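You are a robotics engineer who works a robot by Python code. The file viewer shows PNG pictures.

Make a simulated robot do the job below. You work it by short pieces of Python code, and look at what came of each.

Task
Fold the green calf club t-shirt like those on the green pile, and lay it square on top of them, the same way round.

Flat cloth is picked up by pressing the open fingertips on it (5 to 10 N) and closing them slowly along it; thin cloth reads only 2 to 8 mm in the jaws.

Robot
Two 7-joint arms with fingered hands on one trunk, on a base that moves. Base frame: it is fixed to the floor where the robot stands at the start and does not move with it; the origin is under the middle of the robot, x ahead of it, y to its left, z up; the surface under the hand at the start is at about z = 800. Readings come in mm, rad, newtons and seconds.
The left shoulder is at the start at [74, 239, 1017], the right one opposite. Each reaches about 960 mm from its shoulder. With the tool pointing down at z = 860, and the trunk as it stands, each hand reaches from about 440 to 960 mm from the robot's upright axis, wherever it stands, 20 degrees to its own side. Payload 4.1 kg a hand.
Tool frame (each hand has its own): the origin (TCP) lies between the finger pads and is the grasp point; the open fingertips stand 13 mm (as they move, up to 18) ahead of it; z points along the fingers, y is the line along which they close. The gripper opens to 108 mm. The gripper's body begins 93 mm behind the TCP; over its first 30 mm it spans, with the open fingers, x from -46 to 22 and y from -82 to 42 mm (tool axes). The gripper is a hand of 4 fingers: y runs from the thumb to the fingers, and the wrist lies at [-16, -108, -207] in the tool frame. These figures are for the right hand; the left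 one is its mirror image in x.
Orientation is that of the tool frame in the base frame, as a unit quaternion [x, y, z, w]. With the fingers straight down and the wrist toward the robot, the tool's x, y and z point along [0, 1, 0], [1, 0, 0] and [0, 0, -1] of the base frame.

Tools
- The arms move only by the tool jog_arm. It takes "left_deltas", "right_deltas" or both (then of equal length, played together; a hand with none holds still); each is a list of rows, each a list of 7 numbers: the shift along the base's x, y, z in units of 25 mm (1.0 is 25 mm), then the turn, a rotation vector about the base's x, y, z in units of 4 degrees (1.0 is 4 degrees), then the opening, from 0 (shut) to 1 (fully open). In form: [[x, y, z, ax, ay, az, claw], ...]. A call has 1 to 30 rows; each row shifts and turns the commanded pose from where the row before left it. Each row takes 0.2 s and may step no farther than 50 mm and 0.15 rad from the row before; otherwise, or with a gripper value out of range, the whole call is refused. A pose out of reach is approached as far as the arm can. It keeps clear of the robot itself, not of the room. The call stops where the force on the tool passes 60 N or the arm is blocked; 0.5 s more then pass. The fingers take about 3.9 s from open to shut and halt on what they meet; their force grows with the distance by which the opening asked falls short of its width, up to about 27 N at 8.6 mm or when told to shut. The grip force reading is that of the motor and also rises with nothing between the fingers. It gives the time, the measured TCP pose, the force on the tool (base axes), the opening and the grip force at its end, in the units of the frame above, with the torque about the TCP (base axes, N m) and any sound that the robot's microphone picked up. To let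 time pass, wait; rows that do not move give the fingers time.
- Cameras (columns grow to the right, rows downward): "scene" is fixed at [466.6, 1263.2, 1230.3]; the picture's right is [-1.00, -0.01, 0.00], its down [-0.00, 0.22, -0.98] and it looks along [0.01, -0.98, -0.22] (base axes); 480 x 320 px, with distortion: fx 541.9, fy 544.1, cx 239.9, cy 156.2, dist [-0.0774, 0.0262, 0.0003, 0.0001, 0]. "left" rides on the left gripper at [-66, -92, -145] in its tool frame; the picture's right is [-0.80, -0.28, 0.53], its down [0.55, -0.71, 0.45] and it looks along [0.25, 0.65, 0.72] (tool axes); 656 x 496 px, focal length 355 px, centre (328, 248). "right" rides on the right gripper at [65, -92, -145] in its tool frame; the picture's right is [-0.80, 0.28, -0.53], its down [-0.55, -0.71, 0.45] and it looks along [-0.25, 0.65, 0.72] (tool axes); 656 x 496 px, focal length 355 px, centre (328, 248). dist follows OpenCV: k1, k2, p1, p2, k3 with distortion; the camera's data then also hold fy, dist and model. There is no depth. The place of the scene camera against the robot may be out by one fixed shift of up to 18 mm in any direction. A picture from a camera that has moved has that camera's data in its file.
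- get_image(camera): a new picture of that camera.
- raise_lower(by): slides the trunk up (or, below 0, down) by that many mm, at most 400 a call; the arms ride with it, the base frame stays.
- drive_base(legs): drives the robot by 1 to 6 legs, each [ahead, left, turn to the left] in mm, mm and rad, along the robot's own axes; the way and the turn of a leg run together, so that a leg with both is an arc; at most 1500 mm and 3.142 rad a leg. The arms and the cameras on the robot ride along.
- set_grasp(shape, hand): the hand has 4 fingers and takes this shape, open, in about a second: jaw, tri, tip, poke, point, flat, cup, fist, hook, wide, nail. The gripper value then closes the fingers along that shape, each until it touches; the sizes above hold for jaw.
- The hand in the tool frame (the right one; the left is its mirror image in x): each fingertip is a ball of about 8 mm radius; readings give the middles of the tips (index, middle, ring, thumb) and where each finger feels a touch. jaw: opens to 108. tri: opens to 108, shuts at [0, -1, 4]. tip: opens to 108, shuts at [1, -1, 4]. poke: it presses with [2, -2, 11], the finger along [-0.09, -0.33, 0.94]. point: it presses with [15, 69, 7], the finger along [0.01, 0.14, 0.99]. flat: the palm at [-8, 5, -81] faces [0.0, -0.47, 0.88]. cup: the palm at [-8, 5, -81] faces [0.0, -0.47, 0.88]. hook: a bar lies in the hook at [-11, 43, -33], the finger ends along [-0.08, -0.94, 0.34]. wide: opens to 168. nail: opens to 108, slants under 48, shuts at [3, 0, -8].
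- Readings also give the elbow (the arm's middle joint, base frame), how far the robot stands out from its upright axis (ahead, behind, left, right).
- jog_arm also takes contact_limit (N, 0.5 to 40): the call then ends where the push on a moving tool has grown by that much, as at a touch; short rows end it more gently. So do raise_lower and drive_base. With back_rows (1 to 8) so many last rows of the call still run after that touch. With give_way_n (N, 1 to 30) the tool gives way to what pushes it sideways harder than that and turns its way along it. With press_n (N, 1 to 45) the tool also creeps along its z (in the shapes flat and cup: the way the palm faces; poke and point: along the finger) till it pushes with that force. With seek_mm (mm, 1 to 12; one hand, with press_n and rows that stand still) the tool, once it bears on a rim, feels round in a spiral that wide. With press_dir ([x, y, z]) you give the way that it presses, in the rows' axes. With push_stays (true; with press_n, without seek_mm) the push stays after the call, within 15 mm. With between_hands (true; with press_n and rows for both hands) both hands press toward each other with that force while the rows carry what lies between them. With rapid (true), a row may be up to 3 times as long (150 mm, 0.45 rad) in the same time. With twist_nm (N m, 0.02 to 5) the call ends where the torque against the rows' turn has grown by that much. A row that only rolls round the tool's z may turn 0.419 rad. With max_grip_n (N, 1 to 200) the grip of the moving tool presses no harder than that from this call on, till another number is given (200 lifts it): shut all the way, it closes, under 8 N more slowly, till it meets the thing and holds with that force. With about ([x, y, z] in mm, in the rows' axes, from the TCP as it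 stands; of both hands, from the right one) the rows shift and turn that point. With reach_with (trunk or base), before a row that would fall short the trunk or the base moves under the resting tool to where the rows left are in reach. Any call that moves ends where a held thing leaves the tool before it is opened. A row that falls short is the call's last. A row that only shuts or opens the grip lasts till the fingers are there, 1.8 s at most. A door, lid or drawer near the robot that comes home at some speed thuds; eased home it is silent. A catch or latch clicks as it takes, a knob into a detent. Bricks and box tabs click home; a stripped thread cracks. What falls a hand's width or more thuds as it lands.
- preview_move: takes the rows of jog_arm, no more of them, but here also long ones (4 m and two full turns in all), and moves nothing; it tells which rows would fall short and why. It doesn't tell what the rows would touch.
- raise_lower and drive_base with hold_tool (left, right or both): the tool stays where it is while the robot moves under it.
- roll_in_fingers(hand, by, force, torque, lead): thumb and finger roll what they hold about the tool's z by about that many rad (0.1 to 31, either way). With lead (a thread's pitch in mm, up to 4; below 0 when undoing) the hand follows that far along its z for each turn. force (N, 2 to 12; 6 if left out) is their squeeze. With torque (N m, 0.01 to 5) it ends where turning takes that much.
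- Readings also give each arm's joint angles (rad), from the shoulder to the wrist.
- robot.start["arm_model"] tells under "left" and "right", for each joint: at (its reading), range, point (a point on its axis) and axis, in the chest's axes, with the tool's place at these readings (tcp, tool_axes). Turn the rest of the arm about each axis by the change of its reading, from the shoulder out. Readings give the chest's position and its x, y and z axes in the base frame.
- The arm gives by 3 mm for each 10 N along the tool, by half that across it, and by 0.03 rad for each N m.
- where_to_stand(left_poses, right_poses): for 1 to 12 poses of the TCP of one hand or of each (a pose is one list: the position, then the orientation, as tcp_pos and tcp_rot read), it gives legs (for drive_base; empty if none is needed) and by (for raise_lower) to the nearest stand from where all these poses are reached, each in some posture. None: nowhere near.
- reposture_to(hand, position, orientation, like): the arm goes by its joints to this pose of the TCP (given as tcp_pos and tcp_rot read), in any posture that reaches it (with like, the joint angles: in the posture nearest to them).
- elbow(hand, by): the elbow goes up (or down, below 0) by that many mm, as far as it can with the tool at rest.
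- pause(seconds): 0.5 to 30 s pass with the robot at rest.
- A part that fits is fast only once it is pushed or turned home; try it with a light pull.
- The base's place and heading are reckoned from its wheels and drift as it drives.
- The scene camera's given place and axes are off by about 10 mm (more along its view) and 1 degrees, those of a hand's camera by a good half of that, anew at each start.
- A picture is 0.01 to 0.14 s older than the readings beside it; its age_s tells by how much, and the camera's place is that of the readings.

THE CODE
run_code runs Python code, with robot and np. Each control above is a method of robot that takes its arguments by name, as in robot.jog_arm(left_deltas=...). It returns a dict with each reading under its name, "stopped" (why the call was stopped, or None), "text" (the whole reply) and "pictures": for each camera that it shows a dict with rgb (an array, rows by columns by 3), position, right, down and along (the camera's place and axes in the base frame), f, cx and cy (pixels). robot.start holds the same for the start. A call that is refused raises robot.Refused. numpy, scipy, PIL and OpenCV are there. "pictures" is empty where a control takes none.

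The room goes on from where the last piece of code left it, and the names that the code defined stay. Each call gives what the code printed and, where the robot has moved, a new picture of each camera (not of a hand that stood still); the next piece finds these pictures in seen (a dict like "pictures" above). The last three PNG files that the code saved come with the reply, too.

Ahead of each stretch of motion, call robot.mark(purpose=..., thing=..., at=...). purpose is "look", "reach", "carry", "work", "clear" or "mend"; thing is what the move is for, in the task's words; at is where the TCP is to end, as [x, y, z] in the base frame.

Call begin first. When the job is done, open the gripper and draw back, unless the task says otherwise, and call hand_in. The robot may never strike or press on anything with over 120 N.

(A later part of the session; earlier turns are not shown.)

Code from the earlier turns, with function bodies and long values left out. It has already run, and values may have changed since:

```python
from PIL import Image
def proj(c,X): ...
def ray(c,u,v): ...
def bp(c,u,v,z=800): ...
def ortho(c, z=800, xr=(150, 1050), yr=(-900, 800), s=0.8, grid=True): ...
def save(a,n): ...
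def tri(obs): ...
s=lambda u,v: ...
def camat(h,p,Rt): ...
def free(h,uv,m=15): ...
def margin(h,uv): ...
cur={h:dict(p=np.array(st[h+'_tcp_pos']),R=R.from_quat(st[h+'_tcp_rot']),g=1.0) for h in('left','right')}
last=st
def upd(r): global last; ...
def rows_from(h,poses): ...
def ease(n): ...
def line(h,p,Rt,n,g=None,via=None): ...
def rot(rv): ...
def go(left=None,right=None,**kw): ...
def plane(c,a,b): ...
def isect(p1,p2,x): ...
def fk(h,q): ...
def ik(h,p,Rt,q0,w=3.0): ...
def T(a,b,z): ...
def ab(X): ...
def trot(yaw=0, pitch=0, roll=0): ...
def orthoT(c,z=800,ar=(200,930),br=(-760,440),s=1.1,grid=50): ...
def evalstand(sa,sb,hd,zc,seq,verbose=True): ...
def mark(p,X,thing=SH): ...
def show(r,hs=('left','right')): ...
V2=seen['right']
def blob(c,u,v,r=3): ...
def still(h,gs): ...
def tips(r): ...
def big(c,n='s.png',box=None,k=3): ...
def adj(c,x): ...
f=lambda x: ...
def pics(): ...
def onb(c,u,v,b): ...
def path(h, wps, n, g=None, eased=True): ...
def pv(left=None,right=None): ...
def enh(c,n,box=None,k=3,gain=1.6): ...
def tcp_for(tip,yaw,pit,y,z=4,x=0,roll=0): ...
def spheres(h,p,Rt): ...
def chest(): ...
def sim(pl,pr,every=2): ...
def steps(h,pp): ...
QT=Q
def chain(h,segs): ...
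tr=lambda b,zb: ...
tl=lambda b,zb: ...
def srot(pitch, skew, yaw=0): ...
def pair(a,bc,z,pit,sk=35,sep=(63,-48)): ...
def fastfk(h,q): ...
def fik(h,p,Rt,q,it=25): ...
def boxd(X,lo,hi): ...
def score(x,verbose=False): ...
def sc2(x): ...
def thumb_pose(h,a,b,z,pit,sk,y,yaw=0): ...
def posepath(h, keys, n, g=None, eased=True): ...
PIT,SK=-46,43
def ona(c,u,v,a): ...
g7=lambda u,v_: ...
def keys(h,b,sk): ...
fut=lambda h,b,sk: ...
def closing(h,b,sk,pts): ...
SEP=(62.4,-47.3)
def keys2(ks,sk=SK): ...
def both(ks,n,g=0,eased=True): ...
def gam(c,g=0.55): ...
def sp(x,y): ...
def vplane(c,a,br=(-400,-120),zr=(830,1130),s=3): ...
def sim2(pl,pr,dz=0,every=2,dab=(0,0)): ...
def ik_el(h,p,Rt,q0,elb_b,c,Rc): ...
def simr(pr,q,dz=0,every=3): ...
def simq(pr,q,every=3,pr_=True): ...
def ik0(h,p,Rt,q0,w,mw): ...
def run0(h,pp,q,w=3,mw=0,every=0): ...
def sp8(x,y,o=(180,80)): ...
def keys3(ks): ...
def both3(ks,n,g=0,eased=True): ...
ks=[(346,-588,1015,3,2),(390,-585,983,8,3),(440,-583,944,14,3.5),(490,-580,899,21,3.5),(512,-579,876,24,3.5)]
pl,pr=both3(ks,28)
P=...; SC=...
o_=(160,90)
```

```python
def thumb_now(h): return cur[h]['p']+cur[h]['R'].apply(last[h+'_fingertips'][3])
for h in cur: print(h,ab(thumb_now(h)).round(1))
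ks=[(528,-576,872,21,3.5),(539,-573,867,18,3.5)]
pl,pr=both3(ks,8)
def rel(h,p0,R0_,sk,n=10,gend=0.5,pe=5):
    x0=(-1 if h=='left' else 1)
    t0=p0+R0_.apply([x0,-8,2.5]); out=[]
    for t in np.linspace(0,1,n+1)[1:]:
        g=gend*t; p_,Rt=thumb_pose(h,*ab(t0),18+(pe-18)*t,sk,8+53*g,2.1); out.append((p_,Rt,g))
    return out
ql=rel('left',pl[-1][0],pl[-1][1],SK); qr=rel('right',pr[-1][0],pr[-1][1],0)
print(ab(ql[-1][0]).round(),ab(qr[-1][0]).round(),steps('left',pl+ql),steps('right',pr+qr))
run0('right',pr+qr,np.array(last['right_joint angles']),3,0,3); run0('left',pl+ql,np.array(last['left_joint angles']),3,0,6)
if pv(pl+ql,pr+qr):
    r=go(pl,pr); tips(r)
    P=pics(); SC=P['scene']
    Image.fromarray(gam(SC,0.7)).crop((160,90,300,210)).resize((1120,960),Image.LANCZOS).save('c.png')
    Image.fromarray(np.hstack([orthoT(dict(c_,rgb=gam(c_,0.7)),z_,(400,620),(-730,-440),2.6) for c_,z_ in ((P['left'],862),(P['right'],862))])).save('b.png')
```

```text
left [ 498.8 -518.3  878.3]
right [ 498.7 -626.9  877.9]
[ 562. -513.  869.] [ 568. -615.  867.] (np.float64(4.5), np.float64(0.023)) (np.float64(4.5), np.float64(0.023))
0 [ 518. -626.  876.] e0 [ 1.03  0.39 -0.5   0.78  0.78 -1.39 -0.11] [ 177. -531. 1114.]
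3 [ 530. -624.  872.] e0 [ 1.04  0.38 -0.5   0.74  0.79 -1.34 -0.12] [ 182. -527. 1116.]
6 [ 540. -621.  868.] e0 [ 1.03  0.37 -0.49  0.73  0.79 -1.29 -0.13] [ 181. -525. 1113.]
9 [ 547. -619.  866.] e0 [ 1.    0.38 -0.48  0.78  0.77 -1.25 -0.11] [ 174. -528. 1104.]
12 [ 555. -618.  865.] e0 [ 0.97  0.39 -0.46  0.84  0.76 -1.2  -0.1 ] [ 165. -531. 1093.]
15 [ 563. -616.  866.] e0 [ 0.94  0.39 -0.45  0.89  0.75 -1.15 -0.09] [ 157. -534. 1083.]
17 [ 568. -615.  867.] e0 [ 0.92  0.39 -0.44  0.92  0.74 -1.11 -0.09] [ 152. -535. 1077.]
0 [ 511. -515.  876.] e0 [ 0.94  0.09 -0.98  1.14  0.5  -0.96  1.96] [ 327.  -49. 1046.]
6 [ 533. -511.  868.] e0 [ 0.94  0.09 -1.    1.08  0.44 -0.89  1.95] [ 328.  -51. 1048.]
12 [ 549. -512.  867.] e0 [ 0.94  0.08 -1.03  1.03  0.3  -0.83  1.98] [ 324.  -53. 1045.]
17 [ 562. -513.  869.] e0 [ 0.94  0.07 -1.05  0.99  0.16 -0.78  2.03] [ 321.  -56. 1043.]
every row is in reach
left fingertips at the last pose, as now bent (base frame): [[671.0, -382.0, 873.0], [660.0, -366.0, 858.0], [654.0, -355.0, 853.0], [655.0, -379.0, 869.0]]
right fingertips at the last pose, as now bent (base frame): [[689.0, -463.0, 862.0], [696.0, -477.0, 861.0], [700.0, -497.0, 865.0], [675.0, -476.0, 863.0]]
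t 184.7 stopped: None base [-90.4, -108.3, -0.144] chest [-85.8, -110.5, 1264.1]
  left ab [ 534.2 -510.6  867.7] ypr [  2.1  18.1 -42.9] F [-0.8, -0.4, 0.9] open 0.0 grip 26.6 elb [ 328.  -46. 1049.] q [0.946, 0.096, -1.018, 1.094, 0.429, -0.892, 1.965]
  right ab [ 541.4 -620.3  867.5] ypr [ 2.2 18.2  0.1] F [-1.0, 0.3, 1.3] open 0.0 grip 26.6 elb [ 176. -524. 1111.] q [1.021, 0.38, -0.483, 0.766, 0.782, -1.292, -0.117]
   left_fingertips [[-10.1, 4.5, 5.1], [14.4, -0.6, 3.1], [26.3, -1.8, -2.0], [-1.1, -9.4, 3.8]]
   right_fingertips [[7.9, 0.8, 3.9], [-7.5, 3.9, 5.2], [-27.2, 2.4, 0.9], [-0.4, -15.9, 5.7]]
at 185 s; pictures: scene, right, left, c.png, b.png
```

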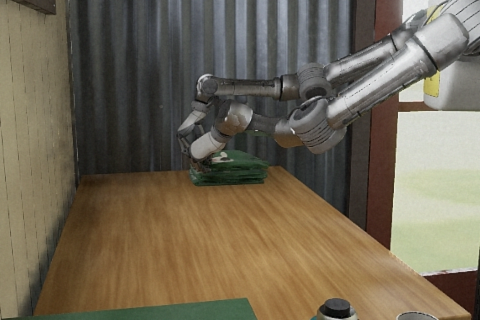

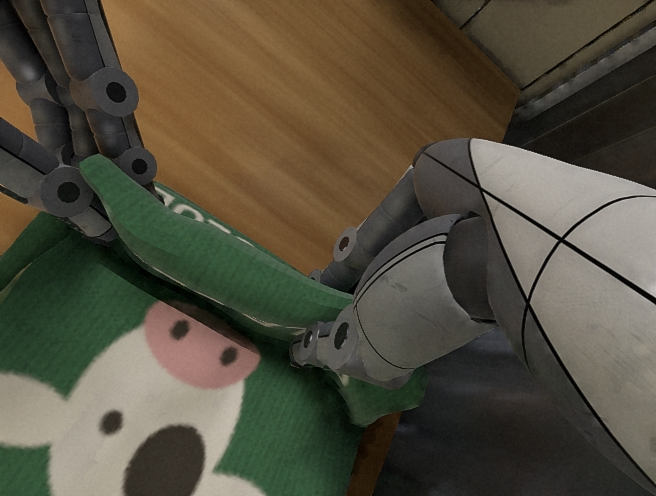

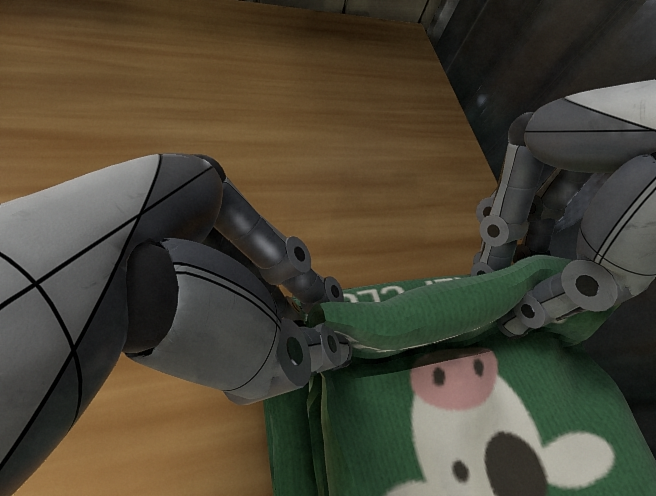

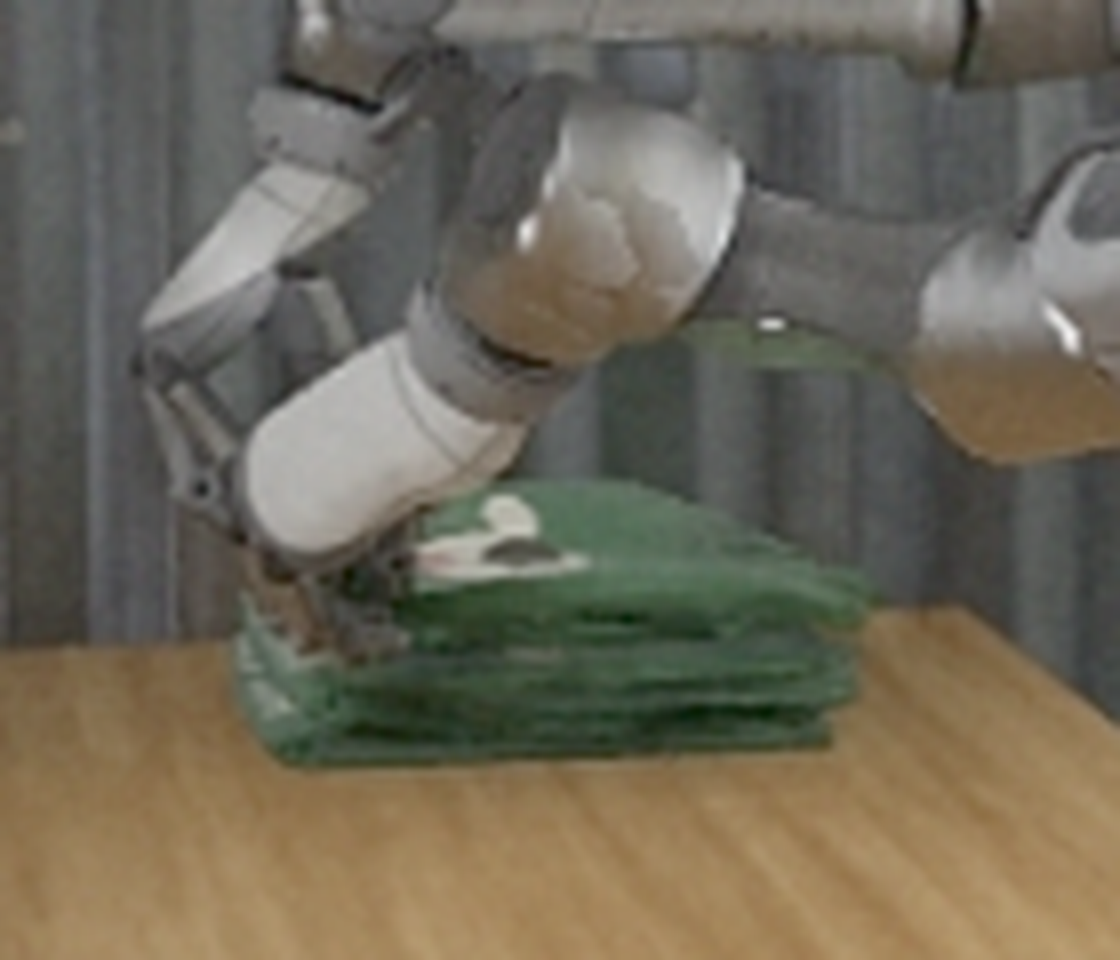

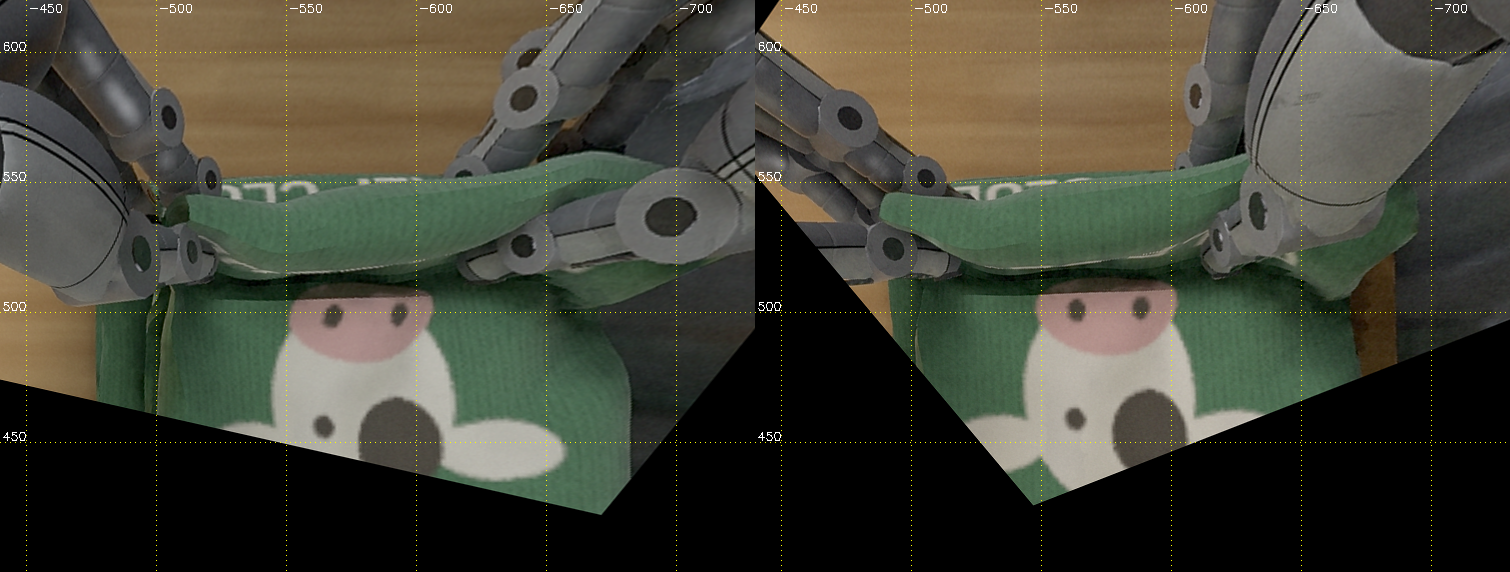

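```python
ql=rel('left',cur['left']['p'],cur['left']['R'],SK,n=11,gend=0.55); qr=rel('right',cur['right']['p'],cur['right']['R'],0,n=11,gend=0.55)
print(steps('left',ql),steps('right',qr))
if pv(ql,qr):
    mark('clear',qr[-1][0])
    r=go(ql,qr); tips(r)
    P=pics(); SC=P['scene']
    Image.fromarray(gam(SC,0.7)).crop((160,90,300,210)).resize((1120,960),Image.LANCZOS).save('c.png')
    Image.fromarray(gam(P['right'],0.7)).resize((1312,992),Image.LANCZOS).save('r.png'); Image.fromarray(gam(P['left'],0.7)).resize((1312,992),Image.LANCZOS).save('l.png')
```

```text
(np.float64(2.8), np.float64(0.023)) (np.float64(2.7), np.float64(0.024))
every row is in reach
left fingertips at the last pose, as now bent (base frame): [[673.0, -382.0, 873.0], [662.0, -365.0, 858.0], [657.0, -354.0, 853.0], [658.0, -379.0, 869.0]]
right fingertips at the last pose, as now bent (base frame): [[692.0, -462.0, 862.0], [700.0, -476.0, 861.0], [702.0, -496.0, 865.0], [678.0, -475.0, 862.0]]
t 187.6 stopped: None base [-90.4, -108.3, -0.142] chest [-85.2, -110.5, 1264.1]
  left ab [ 564.5 -513.   869.8] ypr [  2.1   5.1 -42.9] F [0.3, 2.6, -1.1] open 54.3 grip 0.0 elb [ 322.  -52. 1045.] q [0.939, 0.073, -1.052, 1.002, 0.164, -0.787, 2.028]
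  right ab [ 570.  -613.8  866.5] ypr [2.2 4.9 0.2] F [1.1, 0.6, -0.8] open 57.0 grip 0.0 elb [ 148. -533. 1077.] q [0.909, 0.396, -0.428, 0.942, 0.735, -1.119, -0.086]
   left_fingertips [[-8.7, 37.2, 4.4], [8.8, 37.3, 4.4], [26.8, 36.7, 0.2], [4.4, -36.7, 2.2]]
   right_fingertips [[8.1, 37.0, 3.9], [-9.7, 37.0, 3.6], [-28.2, 37.5, -0.2], [-4.0, -36.6, 3.1]]
at 188 s; pictures: scene, right, left, c.png, r.png, l.png
```

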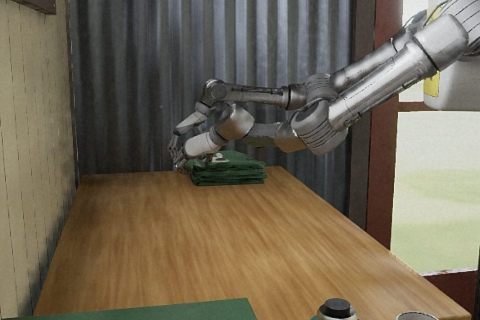

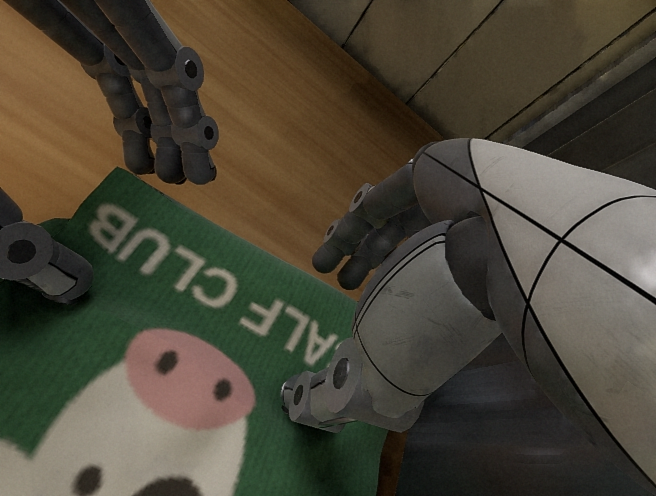

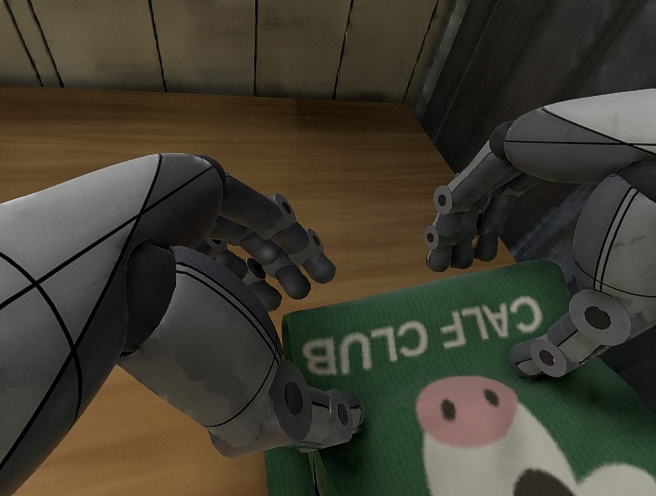

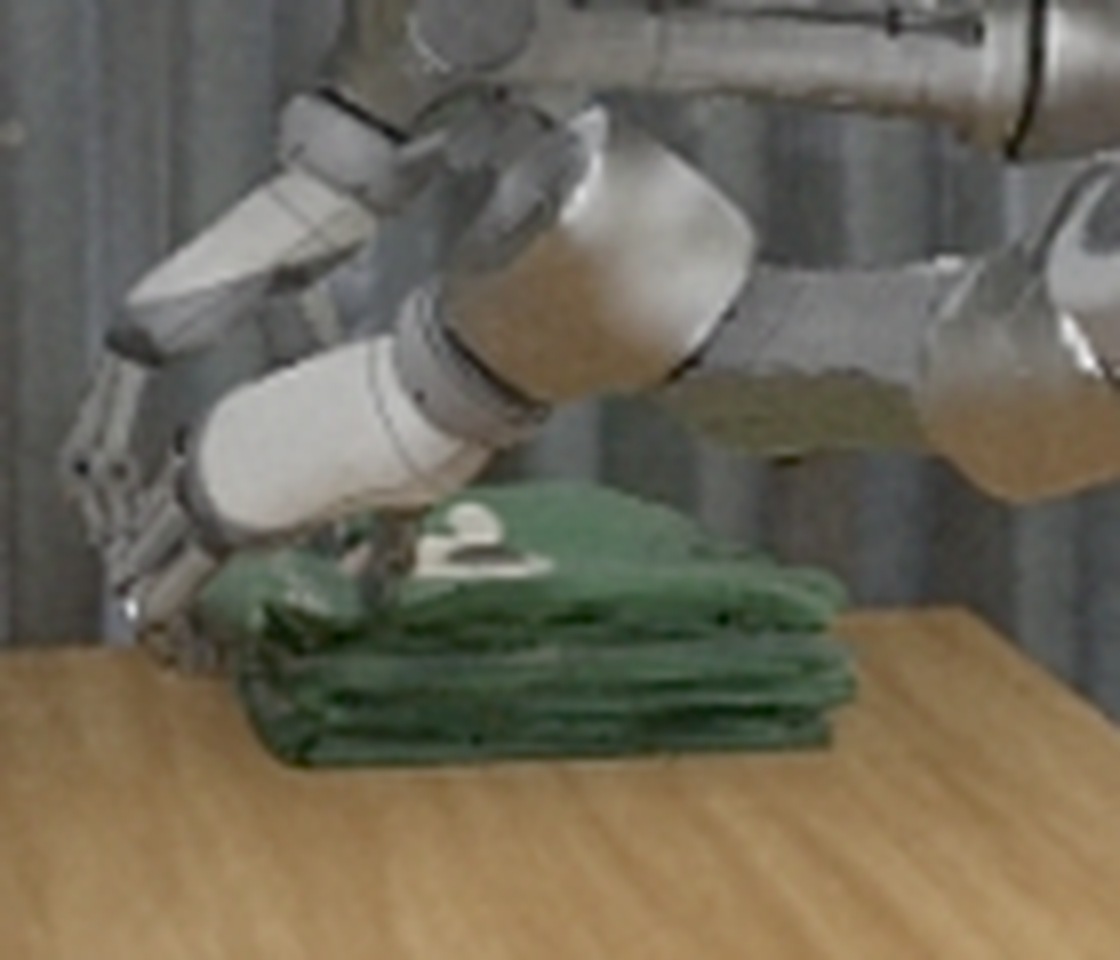

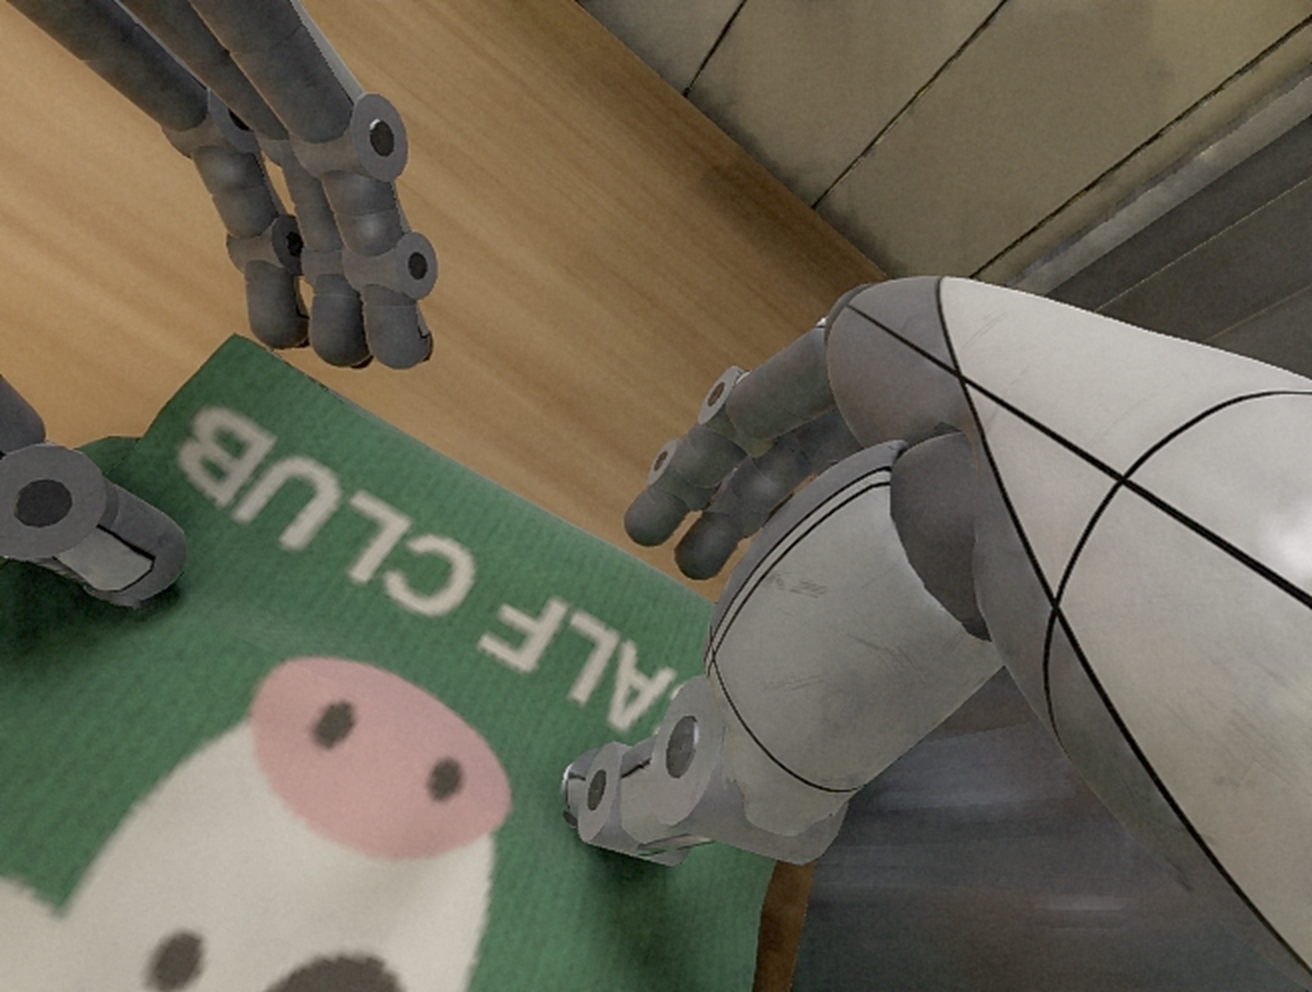

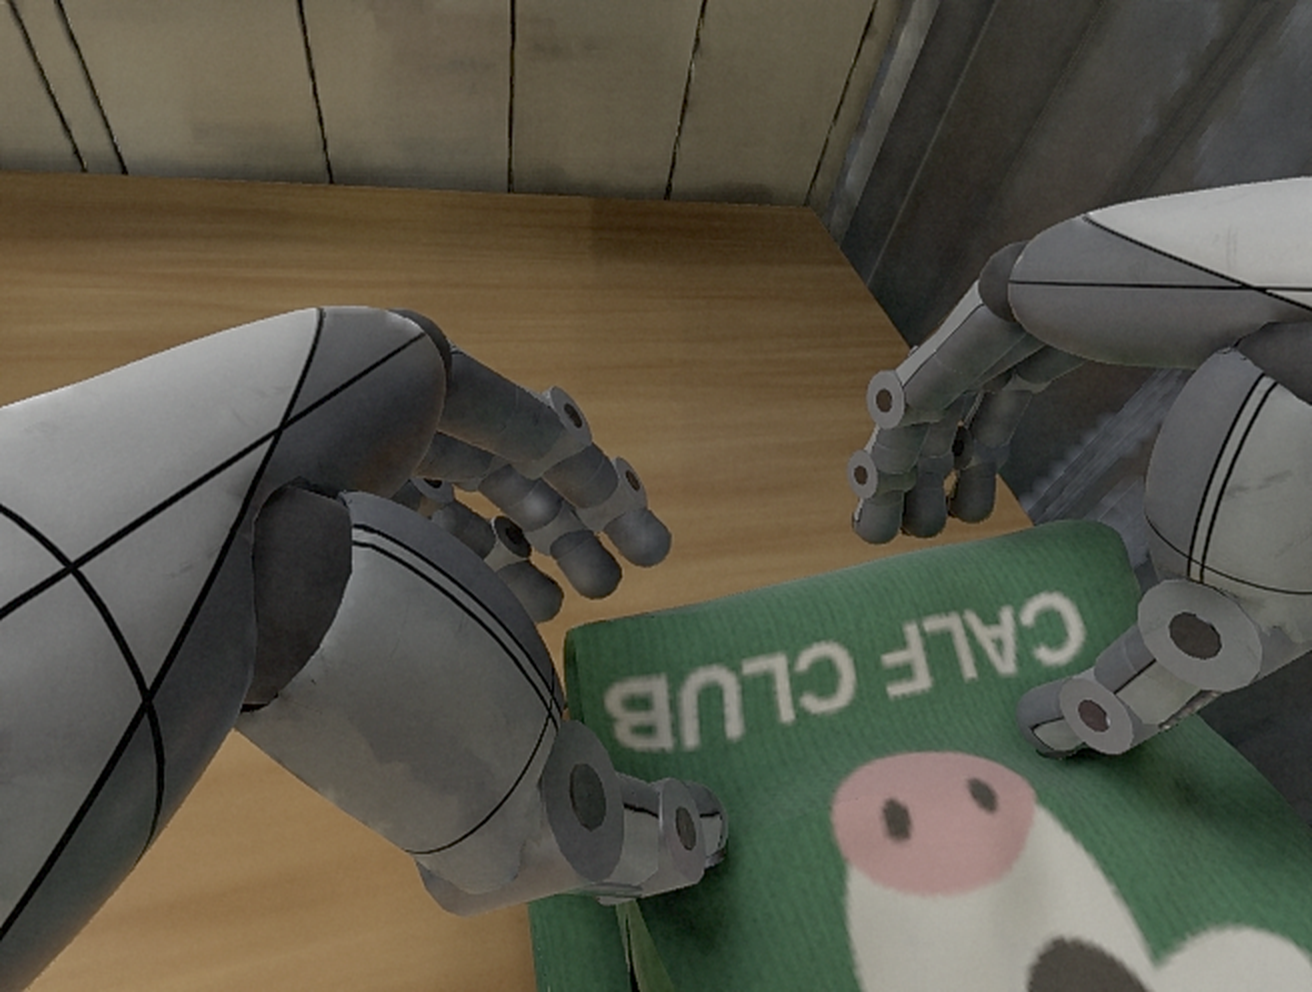

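```python
for n,l,r_ in[('nos1',(895,820),(334,725)),('nos2',(983,796),(445,779)),('F',(889,695),(482,645)),('fold L corner',(570,632),(236,337)),('B',(670,748),(230,505))]:
    o=tri([(P['left'],l[0]/2,l[1]/2),(P['right'],r_[0]/2,r_[1]/2)]); print(n,ab(o[0]).round(),o[1])
for n,px,b in[('collar tip L',(848,600),-535),('shoulder L',(830,625),-500),('pile neck L',(857,685),-540),('pile low L',(830,745),-483),('top R edge',(570,485),-670),('fold R',(203,600),-670),('pile fold R',(238,660),-670),('left edge mid',(600,580),-500),('left low edge',(600,635),-495)]:
    print(n,onb(SC,*sp8(*px,o_),b).round())
Image.fromarray(np.hstack([orthoT(dict(c_,rgb=gam(c_,0.7)),z_,(420,630),(-730,-440),2.6) for c_,z_ in ((P['left'],860),(P['right'],860))])).save('b.png')
Image.fromarray(np.hstack([orthoT(dict(c_,rgb=gam(c_,0.7)),z_,(420,630),(-730,-440),2.6) for c_,z_ in ((P['left'],832),(P['right'],832))])).save('a.png')
```

```text
nos1 [ 513. -560.  869.] [np.float64(1.5), np.float64(1.5)]
nos2 [ 514. -583.  872.] [np.float64(1.8), np.float64(1.8)]
F [ 544. -577.  862.] [np.float64(1.3), np.float64(1.3)]
fold L corner [ 572. -495.  866.] [np.float64(0.8), np.float64(0.8)]
B [ 543. -516.  856.] [np.float64(1.5), np.float64(1.5)]
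collar tip L [ 320. -535.  850.]
shoulder L [ 336. -500.  848.]
pile neck L [ 314. -540.  813.]
pile low L [ 340. -483.  804.]
top R edge [ 409. -670.  874.]
fold R [ 567. -670.  830.]
pile fold R [ 552. -670.  804.]
left edge mid [ 429. -500.  870.]
left low edge [ 430. -495.  849.]
at 188 s; pictures: b.png, a.png
```

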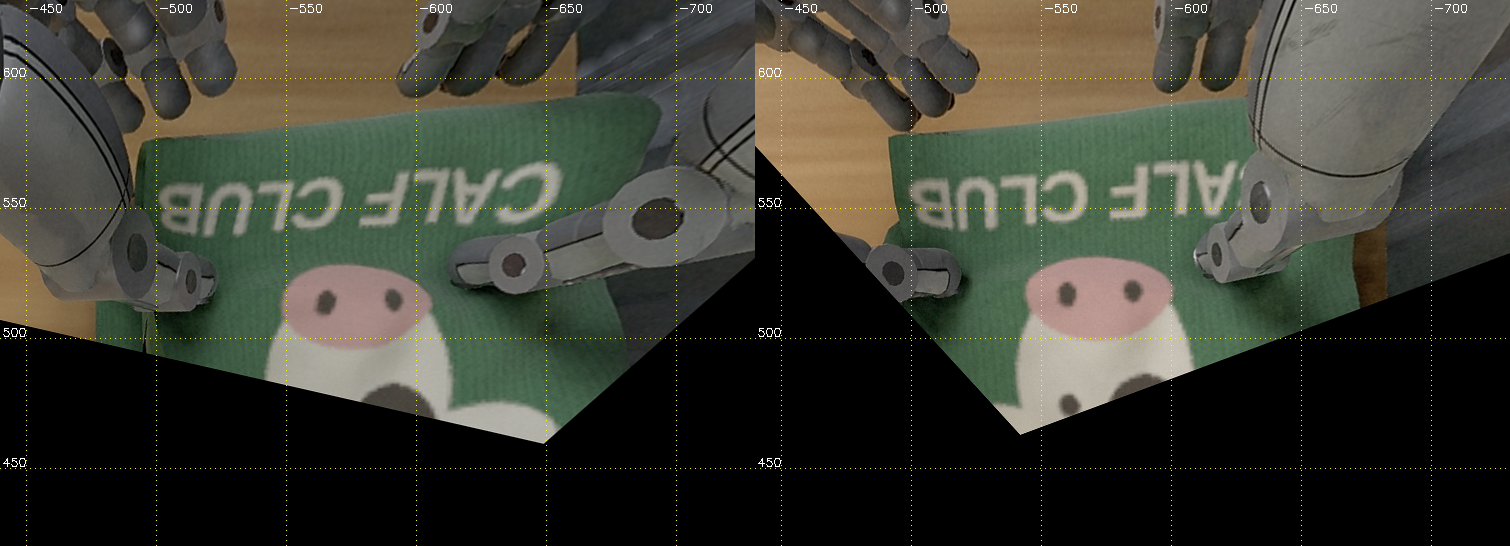

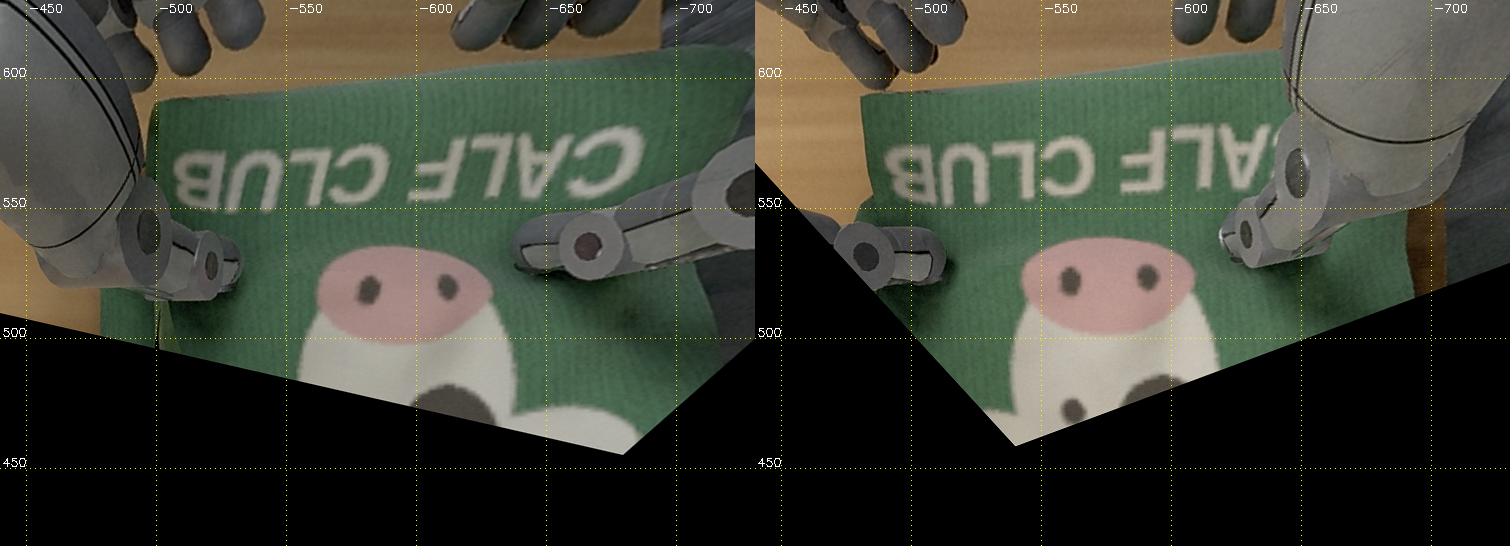

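```python
def seq(h,sk,pts):
    # pts: (thumb da, thumb dz, pitch, g) relative to the present thumb
    g0=cur[h]['g']; y=8+53*g0; x=np.interp(y,[8,60],[-1,7.5])*(1 if h=='left' else -1)
    t0=ab(cur[h]['p']+cur[h]['R'].apply([x,-y,2.5])); out=[]
    for da,dz,pit,g in pts:
        p_,Rt=thumb_pose(h,t0[0]+da,t0[1],t0[2]+dz,pit,sk,8+53*g,2.1); out.append((p_,Rt,g))
    return out
def nud(push,gend):
    pts=[(0,0,5+5*t,0.55+(gend-0.55)*t) for t in np.linspace(0,1,5)[1:]]
    return pts+[(-push*t,0,10,gend) for t in ease(6)]
ql=seq('left',SK,nud(9,0.39)); qr=seq('right',0,nud(15,0.44))
for h,pp in(('left',ql),('right',qr)):
    p_,Rt,g=pp[-1]; sx=1 if h=='right' else -1
    print(h,steps(h,pp),[ab(p_+Rt.apply([sx*x,8+53*g,z])).round() for x,z in((9,4),(-10,4),(-28,0))])
if pv(ql,qr):
    mark('work',qr[-1][0])
    r=go(ql,qr); tips(r)
    P=pics(); SC=P['scene']
    Image.fromarray(gam(SC,0.7)).crop((160,90,300,210)).resize((1120,960),Image.LANCZOS).save('c.png')
    Image.fromarray(np.hstack([orthoT(dict(c_,rgb=gam(c_,0.7)),z_,(420,630),(-730,-440),2.6) for c_,z_ in ((P['left'],863),(P['right'],863))])).save('b.png')
```

```text
left (np.float64(2.3), np.float64(0.022)) [array([ 576., -521.,  865.]), array([ 573., -507.,  853.]), array([ 571., -491.,  843.])]
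right (np.float64(3.1), np.float64(0.024)) [array([ 579., -605.,  855.]), array([ 580., -624.,  855.]), array([ 581., -642.,  859.])]
every row is in reach
left fingertips at the last pose, as now bent (base frame): [[686.0, -376.0, 864.0], [681.0, -364.0, 851.0], [676.0, -348.0, 843.0], [612.0, -385.0, 869.0]]
right fingertips at the last pose, as now bent (base frame): [[706.0, -459.0, 853.0], [710.0, -477.0, 853.0], [717.0, -494.0, 857.0], [639.0, -490.0, 867.0]]
t 189.5 stopped: stopped in row 8 (left hand): the held thing left the tool; the commanded pose is now the measured one base [-90.4, -108.2, -0.142] chest [-85.2, -110.5, 1264.1]
  left ab [ 552.2 -511.7  866.8] ypr [  2.1   9.7 -42.9] F [0.5, 3.4, 0.0] open 39.3 grip 0.0 elb [ 322.  -50. 1043.] q [0.934, 0.079, -1.033, 1.04, 0.253, -0.829, 1.997]
  right ab [ 556.2 -615.5  863.8] ypr [ 2.1  9.9 -0.1] F [1.7, 0.8, 0.1] open 32.7 grip 0.4 elb [ 153. -532. 1084.] q [0.932, 0.396, -0.447, 0.915, 0.738, -1.196, -0.082]
   left_fingertips [[-8.6, 28.5, 4.4], [8.4, 28.0, 3.8], [27.3, 29.3, -0.3], [1.3, -28.6, 3.8]]
   right_fingertips [[7.9, 23.8, 3.3], [-10.7, 23.2, 3.7], [-28.1, 20.2, 0.2], [-1.0, -21.6, 1.3]]
at 190 s; pictures: scene, right, left, c.png, b.png
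```

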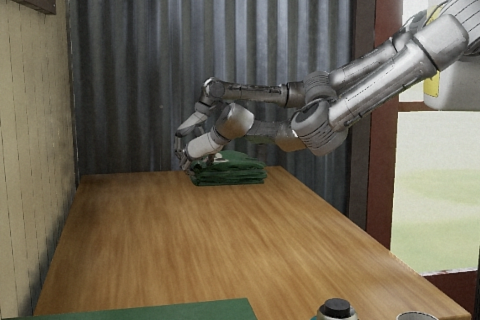

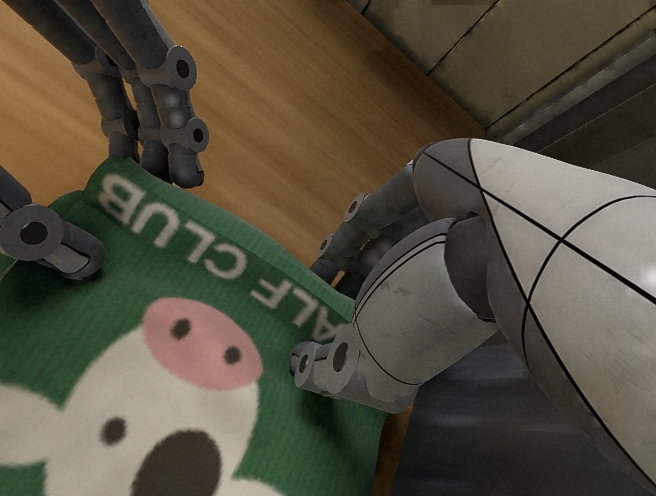

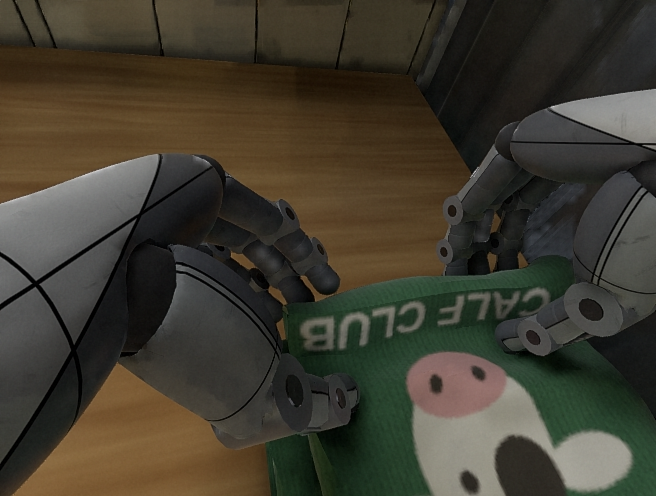

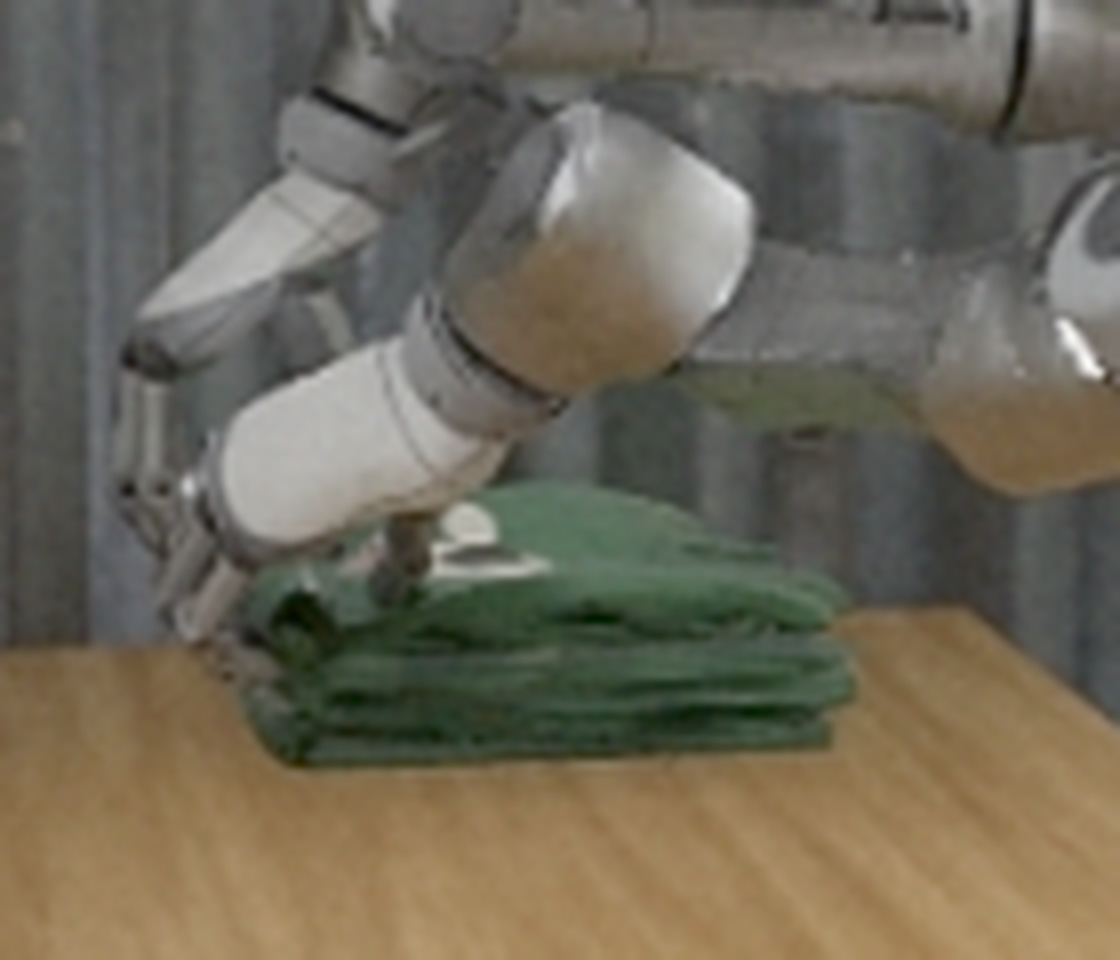

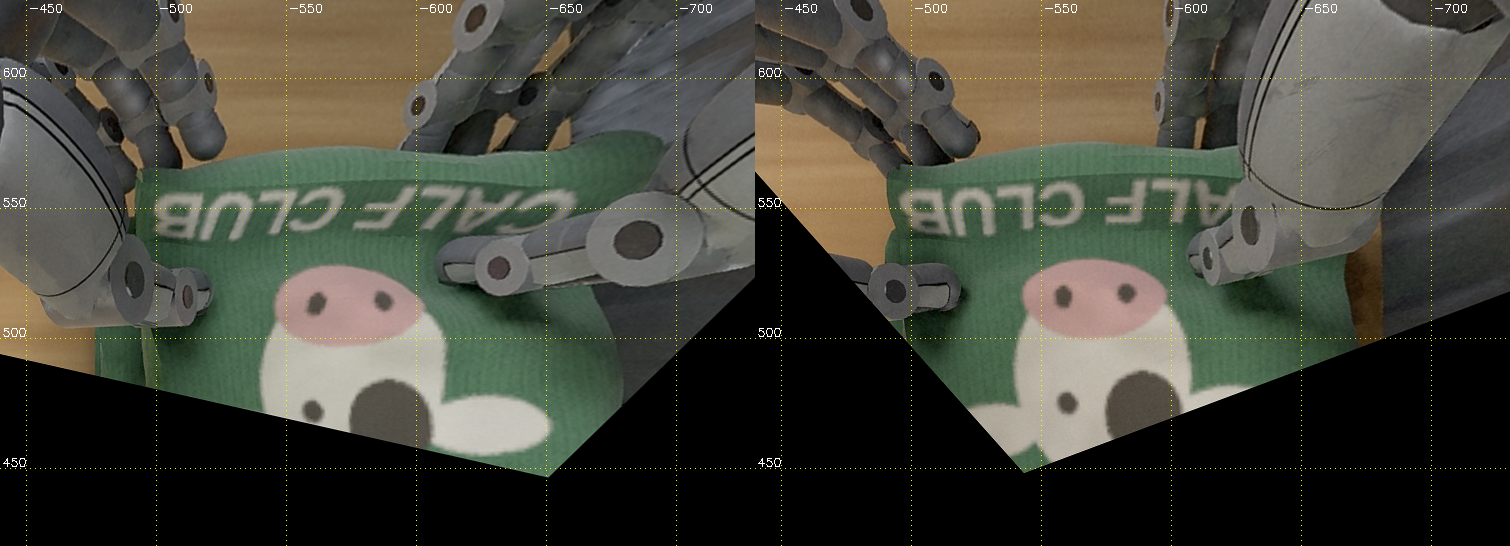

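```python
print({h:(ab(cur[h]['p']).round(1),cur[h]['g']) for h in cur})
def lift_away(h,sk,keys,g0):
    sv=dict(cur[h]); cur[h]['g']=g0
    a=seq(h,sk,[(0,dz,10,g0+dg) for dz,dg in((2,0.05),(5,0.10),(9,0.15),(15,0.20),(23,0.25))])
    cur[h]['p'],cur[h]['R'],cur[h]['g']=a[-1]
    gs=np.minimum(a[-1][2]+0.05*np.arange(1,15),1.0)
    b=posepath(h,keys,14,gs,eased=False); cur[h].update(sv); return a+b
ql=lift_away('left',SK,[(T(560,-505,925),srot(10,41,2)),(T(500,-450,965),srot(10,33,1)),(T(440,-400,985),srot(10,25,0))],0.38)
qr=lift_away('right',0,[(T(565,-612,925),srot(10,0,2)),(T(510,-612,985),srot(12,0,1)),(T(450,-612,1020),srot(14,0,0))],0.32)
print(steps('left',ql),steps('right',qr))
run0('right',qr,np.array(last['right_joint angles']),3,0,3); run0('left',ql,np.array(last['left_joint angles']),3,0,6)
if pv(ql,qr):
    mark('clear',qr[-1][0])
    r=go(ql,qr); tips(r)
    P=pics(); SC=P['scene']
    Image.fromarray(gam(SC,0.7)).crop((160,90,300,210)).resize((1120,960),Image.LANCZOS).save('c.png')
    Image.fromarray(gam(P['right'],0.7)).resize((1312,992),Image.LANCZOS).save('r.png'); Image.fromarray(gam(P['left'],0.7)).resize((1312,992),Image.LANCZOS).save('l.png')
```

```text
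{'left': (array([ 552.2, -511.7,  866.8]), 0.39), 'right': (array([ 556.2, -615.5,  863.8]), 0.44)}
(np.float64(16.9), np.float64(0.026)) (np.float64(14.9), np.float64(0.008))
0 [ 559. -615.  865.] e0 [ 0.96  0.38 -0.45  0.86  0.75 -1.18 -0.1 ] [ 162. -531. 1089.]
3 [ 567. -613.  877.] e0 [ 0.99  0.38 -0.45  0.84  0.76 -1.19 -0.1 ] [ 171. -528. 1098.]
6 [ 567. -612.  913.] e0 [ 1.    0.4  -0.44  0.92  0.75 -1.27 -0.06] [ 169. -537. 1106.]
9 [ 553. -612.  948.] e0 [ 0.98  0.44 -0.41  1.06  0.75 -1.38 -0.01] [ 159. -551. 1106.]
12 [ 520. -612.  977.] e0 [ 0.93  0.5  -0.38  1.26  0.75 -1.52  0.06] [ 137. -570. 1096.]
15 [ 487. -612. 1001.] e0 [ 0.88  0.54 -0.34  1.42  0.77 -1.64  0.12] [ 118. -584. 1089.]
18 [ 450. -612. 1020.] e0 [ 0.83  0.58 -0.29  1.57  0.8  -1.75  0.17] [  97. -597. 1082.]
0 [ 555. -512.  869.] e0 [ 0.94  0.08 -1.03  1.02  0.27 -0.81  1.99] [ 324.  -55. 1046.]
6 [ 562. -507.  920.] e0 [ 1.    0.13 -1.    1.14  0.36 -0.95  1.94] [ 345.  -47. 1067.]
12 [ 506. -455.  962.] e0 [ 0.97  0.25 -1.    1.54  0.41 -1.3   1.93] [ 365.   -2. 1068.]
18 [ 440. -400.  985.] e0 [ 0.96  0.32 -1.02  1.84  0.47 -1.61  1.94] [ 373.   24. 1070.]
every row is in reach
left fingertips at the last pose, as now bent (base frame): [[548.0, -295.0, 981.0], [543.0, -279.0, 973.0], [539.0, -261.0, 969.0], [490.0, -297.0, 987.0]]
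right fingertips at the last pose, as now bent (base frame): [[596.0, -483.0, 1010.0], [600.0, -500.0, 1010.0], [601.0, -519.0, 1015.0], [555.0, -502.0, 1022.0]]
t 194.2 stopped: None base [-90.4, -108.3, -0.142] chest [-85.5, -110.5, 1264.6]
  left ab [ 440.8 -400.1  985.6] ypr [ -0.   10.  -25.5] F [-0.6, 2.3, -1.9] open 103.5 grip 0.1 elb [ 369.   27. 1068.] q [0.951, 0.319, -1.016, 1.85, 0.456, -1.623, 1.936]
  right ab [ 449.3 -611.8 1019.4] ypr [ 0.  14.   0.3] F [1.4, 1.3, -0.6] open 105.5 grip 0.0 elb [  93. -594. 1081.] q [0.822, 0.583, -0.281, 1.583, 0.798, -1.754, 0.171]
   left_fingertips [[-9.1, 61.1, 3.4], [9.9, 60.8, 4.1], [28.3, 62.6, 1.3], [7.2, -61.1, 2.1]]
   right_fingertips [[8.6, 60.7, 3.7], [-9.1, 61.5, 4.5], [-28.0, 62.8, -0.5], [-7.2, -60.9, 2.2]]
at 194 s; pictures: scene, right, left, c.png, r.png, l.png
```

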